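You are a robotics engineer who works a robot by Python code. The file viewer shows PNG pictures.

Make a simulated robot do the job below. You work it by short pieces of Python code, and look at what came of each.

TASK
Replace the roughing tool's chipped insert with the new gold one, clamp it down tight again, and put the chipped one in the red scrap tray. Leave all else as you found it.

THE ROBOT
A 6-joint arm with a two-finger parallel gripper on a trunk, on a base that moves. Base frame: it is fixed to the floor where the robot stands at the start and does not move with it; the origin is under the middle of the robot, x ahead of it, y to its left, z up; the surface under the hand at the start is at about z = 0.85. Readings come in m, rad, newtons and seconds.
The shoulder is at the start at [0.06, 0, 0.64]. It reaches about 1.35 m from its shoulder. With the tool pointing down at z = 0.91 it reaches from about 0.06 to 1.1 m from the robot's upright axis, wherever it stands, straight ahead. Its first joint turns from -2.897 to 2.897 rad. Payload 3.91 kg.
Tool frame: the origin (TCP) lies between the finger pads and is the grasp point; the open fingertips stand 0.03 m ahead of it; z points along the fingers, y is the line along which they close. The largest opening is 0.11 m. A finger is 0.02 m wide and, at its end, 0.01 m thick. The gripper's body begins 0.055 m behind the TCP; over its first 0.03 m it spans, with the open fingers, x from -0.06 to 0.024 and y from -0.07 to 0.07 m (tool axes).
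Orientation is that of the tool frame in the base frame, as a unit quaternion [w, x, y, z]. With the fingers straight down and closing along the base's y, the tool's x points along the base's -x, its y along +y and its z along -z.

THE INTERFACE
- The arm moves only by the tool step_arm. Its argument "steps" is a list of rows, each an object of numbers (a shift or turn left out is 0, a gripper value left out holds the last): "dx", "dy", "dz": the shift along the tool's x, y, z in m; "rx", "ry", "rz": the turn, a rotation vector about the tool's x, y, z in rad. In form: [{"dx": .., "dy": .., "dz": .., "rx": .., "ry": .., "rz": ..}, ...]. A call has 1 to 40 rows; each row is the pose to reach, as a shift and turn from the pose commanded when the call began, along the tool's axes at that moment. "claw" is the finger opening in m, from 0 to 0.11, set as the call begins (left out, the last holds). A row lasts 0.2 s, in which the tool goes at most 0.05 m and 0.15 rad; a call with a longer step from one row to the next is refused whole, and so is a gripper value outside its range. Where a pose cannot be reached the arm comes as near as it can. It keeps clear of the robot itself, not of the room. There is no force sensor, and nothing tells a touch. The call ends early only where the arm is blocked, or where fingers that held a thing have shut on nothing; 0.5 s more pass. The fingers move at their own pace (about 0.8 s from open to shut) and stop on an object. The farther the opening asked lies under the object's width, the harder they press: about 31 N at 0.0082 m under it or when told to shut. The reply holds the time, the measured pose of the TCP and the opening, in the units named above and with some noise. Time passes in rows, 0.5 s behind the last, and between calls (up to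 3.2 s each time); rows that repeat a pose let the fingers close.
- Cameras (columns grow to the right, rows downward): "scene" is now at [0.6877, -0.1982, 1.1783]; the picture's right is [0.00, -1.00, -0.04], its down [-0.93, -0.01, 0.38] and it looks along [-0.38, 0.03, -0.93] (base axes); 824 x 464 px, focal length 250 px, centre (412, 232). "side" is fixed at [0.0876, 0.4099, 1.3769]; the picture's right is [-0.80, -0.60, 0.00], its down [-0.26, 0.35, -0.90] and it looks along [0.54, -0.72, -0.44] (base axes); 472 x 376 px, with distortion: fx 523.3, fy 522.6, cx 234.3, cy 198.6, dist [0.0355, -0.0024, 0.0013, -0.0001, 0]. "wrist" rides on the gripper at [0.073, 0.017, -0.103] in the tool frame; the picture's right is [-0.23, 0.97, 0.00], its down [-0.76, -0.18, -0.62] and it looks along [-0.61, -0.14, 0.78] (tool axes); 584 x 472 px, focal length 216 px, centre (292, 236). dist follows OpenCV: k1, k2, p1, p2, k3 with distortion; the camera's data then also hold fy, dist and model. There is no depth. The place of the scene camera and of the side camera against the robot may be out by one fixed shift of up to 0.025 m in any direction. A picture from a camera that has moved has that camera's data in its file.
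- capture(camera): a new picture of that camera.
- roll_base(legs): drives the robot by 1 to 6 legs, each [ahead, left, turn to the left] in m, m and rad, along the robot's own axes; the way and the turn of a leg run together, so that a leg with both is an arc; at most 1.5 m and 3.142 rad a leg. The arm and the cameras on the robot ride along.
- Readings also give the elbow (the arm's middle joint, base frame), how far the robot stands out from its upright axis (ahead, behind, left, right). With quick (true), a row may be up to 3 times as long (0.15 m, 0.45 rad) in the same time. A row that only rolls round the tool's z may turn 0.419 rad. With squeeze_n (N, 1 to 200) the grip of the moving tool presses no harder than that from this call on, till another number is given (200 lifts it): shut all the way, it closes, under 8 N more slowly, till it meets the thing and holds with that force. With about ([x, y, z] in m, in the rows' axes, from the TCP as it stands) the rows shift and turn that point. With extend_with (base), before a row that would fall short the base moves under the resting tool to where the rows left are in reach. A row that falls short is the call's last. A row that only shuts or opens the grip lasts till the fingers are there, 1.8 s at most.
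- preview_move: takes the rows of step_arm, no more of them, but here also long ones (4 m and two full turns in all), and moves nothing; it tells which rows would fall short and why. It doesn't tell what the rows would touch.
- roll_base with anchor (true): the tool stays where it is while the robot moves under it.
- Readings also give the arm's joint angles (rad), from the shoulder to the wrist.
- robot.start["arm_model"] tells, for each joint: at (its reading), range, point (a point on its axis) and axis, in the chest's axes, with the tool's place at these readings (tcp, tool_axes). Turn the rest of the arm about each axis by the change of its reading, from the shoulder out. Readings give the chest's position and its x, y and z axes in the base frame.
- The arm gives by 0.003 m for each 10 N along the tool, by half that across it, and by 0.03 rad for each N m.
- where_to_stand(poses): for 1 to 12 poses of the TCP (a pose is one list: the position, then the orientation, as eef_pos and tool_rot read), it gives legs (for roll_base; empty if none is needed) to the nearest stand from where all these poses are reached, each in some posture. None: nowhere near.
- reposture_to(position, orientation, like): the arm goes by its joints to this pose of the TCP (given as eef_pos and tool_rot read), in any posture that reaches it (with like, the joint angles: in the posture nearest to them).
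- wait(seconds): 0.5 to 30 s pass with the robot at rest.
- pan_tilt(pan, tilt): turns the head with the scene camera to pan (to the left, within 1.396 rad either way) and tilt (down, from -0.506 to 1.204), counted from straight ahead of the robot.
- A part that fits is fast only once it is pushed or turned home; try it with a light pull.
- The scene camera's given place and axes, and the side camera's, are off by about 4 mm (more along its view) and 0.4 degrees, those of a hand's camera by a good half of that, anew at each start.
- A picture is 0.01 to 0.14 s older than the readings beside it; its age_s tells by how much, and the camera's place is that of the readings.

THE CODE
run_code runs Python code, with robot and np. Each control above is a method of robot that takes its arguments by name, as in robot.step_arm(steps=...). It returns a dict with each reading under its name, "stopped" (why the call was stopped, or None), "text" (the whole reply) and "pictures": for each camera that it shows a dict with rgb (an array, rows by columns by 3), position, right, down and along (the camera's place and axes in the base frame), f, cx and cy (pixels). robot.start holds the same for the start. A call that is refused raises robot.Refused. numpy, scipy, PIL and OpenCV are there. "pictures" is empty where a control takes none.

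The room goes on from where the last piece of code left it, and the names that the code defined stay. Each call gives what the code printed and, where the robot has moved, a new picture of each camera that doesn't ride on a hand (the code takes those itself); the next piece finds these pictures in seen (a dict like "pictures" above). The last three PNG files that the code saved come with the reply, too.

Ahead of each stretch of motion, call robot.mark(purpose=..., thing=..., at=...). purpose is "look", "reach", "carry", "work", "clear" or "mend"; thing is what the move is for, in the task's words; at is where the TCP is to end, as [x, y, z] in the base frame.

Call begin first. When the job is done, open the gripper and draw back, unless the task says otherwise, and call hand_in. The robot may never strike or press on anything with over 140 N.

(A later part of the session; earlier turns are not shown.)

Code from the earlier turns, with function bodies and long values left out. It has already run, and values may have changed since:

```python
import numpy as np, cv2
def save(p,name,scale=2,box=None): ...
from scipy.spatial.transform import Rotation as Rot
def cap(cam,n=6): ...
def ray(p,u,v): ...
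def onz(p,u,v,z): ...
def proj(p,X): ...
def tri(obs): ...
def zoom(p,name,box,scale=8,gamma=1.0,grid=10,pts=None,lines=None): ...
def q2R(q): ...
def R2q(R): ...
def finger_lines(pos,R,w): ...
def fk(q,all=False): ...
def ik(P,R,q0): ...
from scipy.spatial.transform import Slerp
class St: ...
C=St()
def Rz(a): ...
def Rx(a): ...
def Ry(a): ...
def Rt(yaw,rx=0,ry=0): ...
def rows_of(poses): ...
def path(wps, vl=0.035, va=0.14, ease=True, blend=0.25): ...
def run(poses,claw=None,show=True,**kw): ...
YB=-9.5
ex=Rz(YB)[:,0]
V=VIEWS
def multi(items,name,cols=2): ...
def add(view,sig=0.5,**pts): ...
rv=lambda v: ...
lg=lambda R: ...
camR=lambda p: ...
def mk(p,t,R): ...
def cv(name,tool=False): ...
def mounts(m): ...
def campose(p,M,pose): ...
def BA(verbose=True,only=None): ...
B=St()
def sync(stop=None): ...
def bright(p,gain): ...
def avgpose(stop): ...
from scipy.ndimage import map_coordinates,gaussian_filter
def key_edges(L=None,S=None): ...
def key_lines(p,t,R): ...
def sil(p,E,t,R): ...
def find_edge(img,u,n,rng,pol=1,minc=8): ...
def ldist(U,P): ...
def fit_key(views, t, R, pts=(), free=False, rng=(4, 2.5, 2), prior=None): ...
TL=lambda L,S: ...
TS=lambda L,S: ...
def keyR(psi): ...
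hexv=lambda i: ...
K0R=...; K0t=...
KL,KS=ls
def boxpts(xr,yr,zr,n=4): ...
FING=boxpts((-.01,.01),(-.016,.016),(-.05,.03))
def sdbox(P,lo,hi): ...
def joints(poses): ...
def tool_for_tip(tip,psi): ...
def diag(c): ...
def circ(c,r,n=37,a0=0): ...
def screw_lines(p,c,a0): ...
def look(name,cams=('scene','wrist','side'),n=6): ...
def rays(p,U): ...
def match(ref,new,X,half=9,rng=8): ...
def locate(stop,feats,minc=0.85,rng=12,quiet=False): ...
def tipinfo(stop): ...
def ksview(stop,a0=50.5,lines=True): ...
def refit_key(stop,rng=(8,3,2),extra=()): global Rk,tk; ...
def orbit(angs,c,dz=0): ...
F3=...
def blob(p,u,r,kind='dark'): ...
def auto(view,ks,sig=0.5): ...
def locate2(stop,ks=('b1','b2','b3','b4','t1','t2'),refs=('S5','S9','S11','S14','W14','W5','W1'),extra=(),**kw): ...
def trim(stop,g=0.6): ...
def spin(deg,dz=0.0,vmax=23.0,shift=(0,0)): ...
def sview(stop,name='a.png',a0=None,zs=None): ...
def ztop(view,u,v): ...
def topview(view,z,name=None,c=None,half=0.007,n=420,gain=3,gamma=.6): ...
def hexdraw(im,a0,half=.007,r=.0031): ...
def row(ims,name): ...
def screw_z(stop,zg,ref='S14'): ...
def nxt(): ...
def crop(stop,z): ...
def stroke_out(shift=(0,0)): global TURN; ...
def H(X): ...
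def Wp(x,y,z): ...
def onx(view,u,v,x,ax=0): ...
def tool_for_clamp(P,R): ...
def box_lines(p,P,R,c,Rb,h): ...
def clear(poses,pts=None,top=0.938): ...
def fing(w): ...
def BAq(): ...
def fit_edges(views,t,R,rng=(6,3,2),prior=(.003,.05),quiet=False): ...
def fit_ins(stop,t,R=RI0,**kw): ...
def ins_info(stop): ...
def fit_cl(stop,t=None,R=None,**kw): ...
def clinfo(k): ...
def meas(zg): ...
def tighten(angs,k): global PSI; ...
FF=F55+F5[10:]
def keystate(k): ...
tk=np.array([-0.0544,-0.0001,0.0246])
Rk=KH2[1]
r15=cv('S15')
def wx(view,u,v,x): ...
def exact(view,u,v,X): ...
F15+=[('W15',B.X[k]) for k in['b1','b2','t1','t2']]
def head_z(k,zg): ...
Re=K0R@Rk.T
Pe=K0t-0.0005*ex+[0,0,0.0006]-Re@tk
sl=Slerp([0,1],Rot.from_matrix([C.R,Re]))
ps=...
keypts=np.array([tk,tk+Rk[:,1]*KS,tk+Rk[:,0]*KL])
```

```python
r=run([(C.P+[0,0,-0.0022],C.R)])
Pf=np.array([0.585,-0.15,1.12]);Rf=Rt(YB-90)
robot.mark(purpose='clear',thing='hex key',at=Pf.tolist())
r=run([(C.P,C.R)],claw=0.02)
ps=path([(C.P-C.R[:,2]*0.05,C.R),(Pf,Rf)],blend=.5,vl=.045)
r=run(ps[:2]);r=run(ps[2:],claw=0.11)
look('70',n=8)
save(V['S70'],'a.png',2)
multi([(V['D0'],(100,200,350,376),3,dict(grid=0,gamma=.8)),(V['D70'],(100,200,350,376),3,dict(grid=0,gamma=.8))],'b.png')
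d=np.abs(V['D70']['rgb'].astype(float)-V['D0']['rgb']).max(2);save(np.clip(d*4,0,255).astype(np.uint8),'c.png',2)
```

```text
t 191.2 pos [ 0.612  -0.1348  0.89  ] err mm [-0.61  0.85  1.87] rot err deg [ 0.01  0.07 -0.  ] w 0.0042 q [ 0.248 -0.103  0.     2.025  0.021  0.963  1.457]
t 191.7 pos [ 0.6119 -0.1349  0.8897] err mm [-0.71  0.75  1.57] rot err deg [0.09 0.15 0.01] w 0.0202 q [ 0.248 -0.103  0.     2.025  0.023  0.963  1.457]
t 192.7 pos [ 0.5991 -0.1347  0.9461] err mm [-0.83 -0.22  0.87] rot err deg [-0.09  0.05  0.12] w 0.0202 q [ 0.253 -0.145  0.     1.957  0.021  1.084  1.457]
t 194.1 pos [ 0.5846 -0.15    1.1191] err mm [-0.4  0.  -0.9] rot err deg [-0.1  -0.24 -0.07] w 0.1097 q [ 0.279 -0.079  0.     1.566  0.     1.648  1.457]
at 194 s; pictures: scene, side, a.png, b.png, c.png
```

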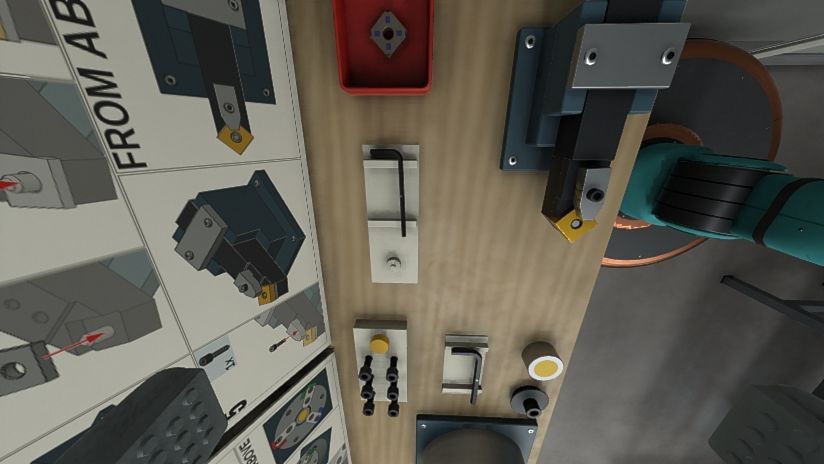

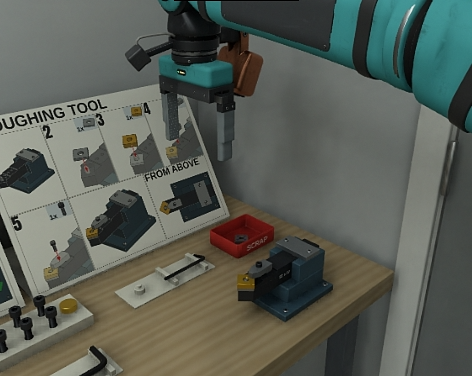

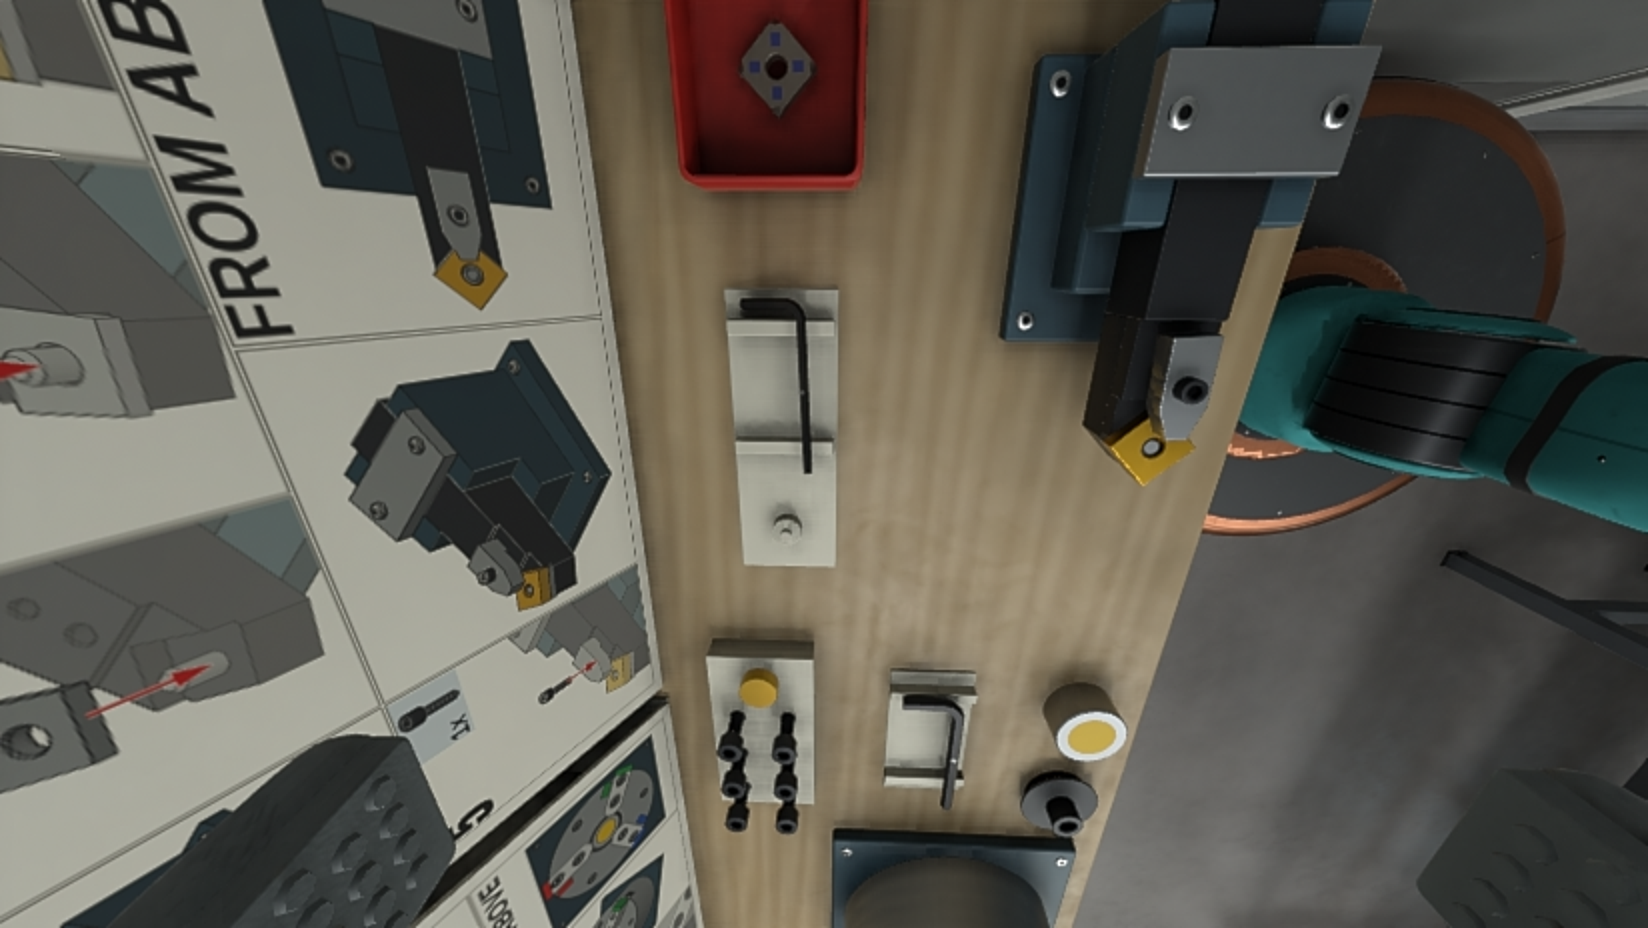

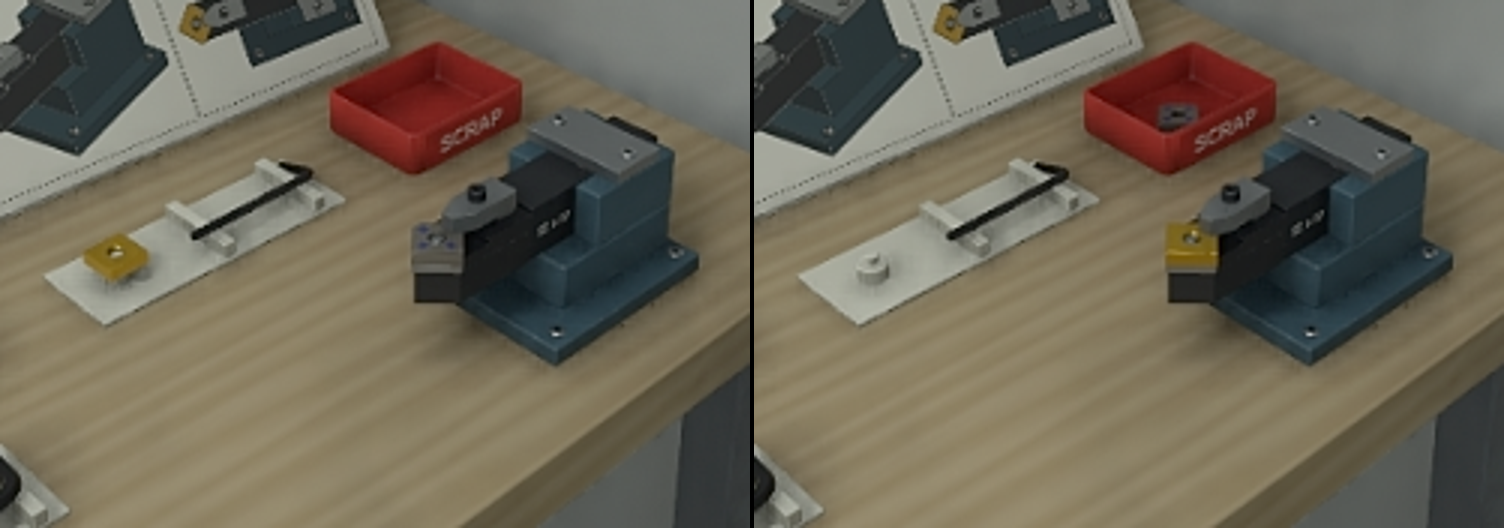

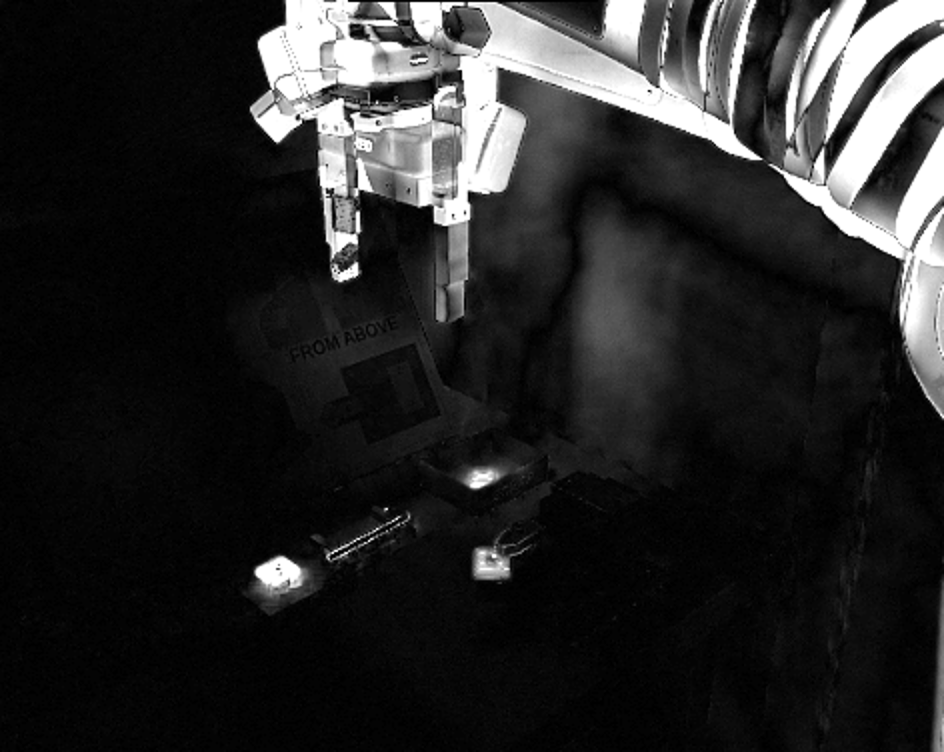

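Request:
hand_in()

```text
Handed in.
```

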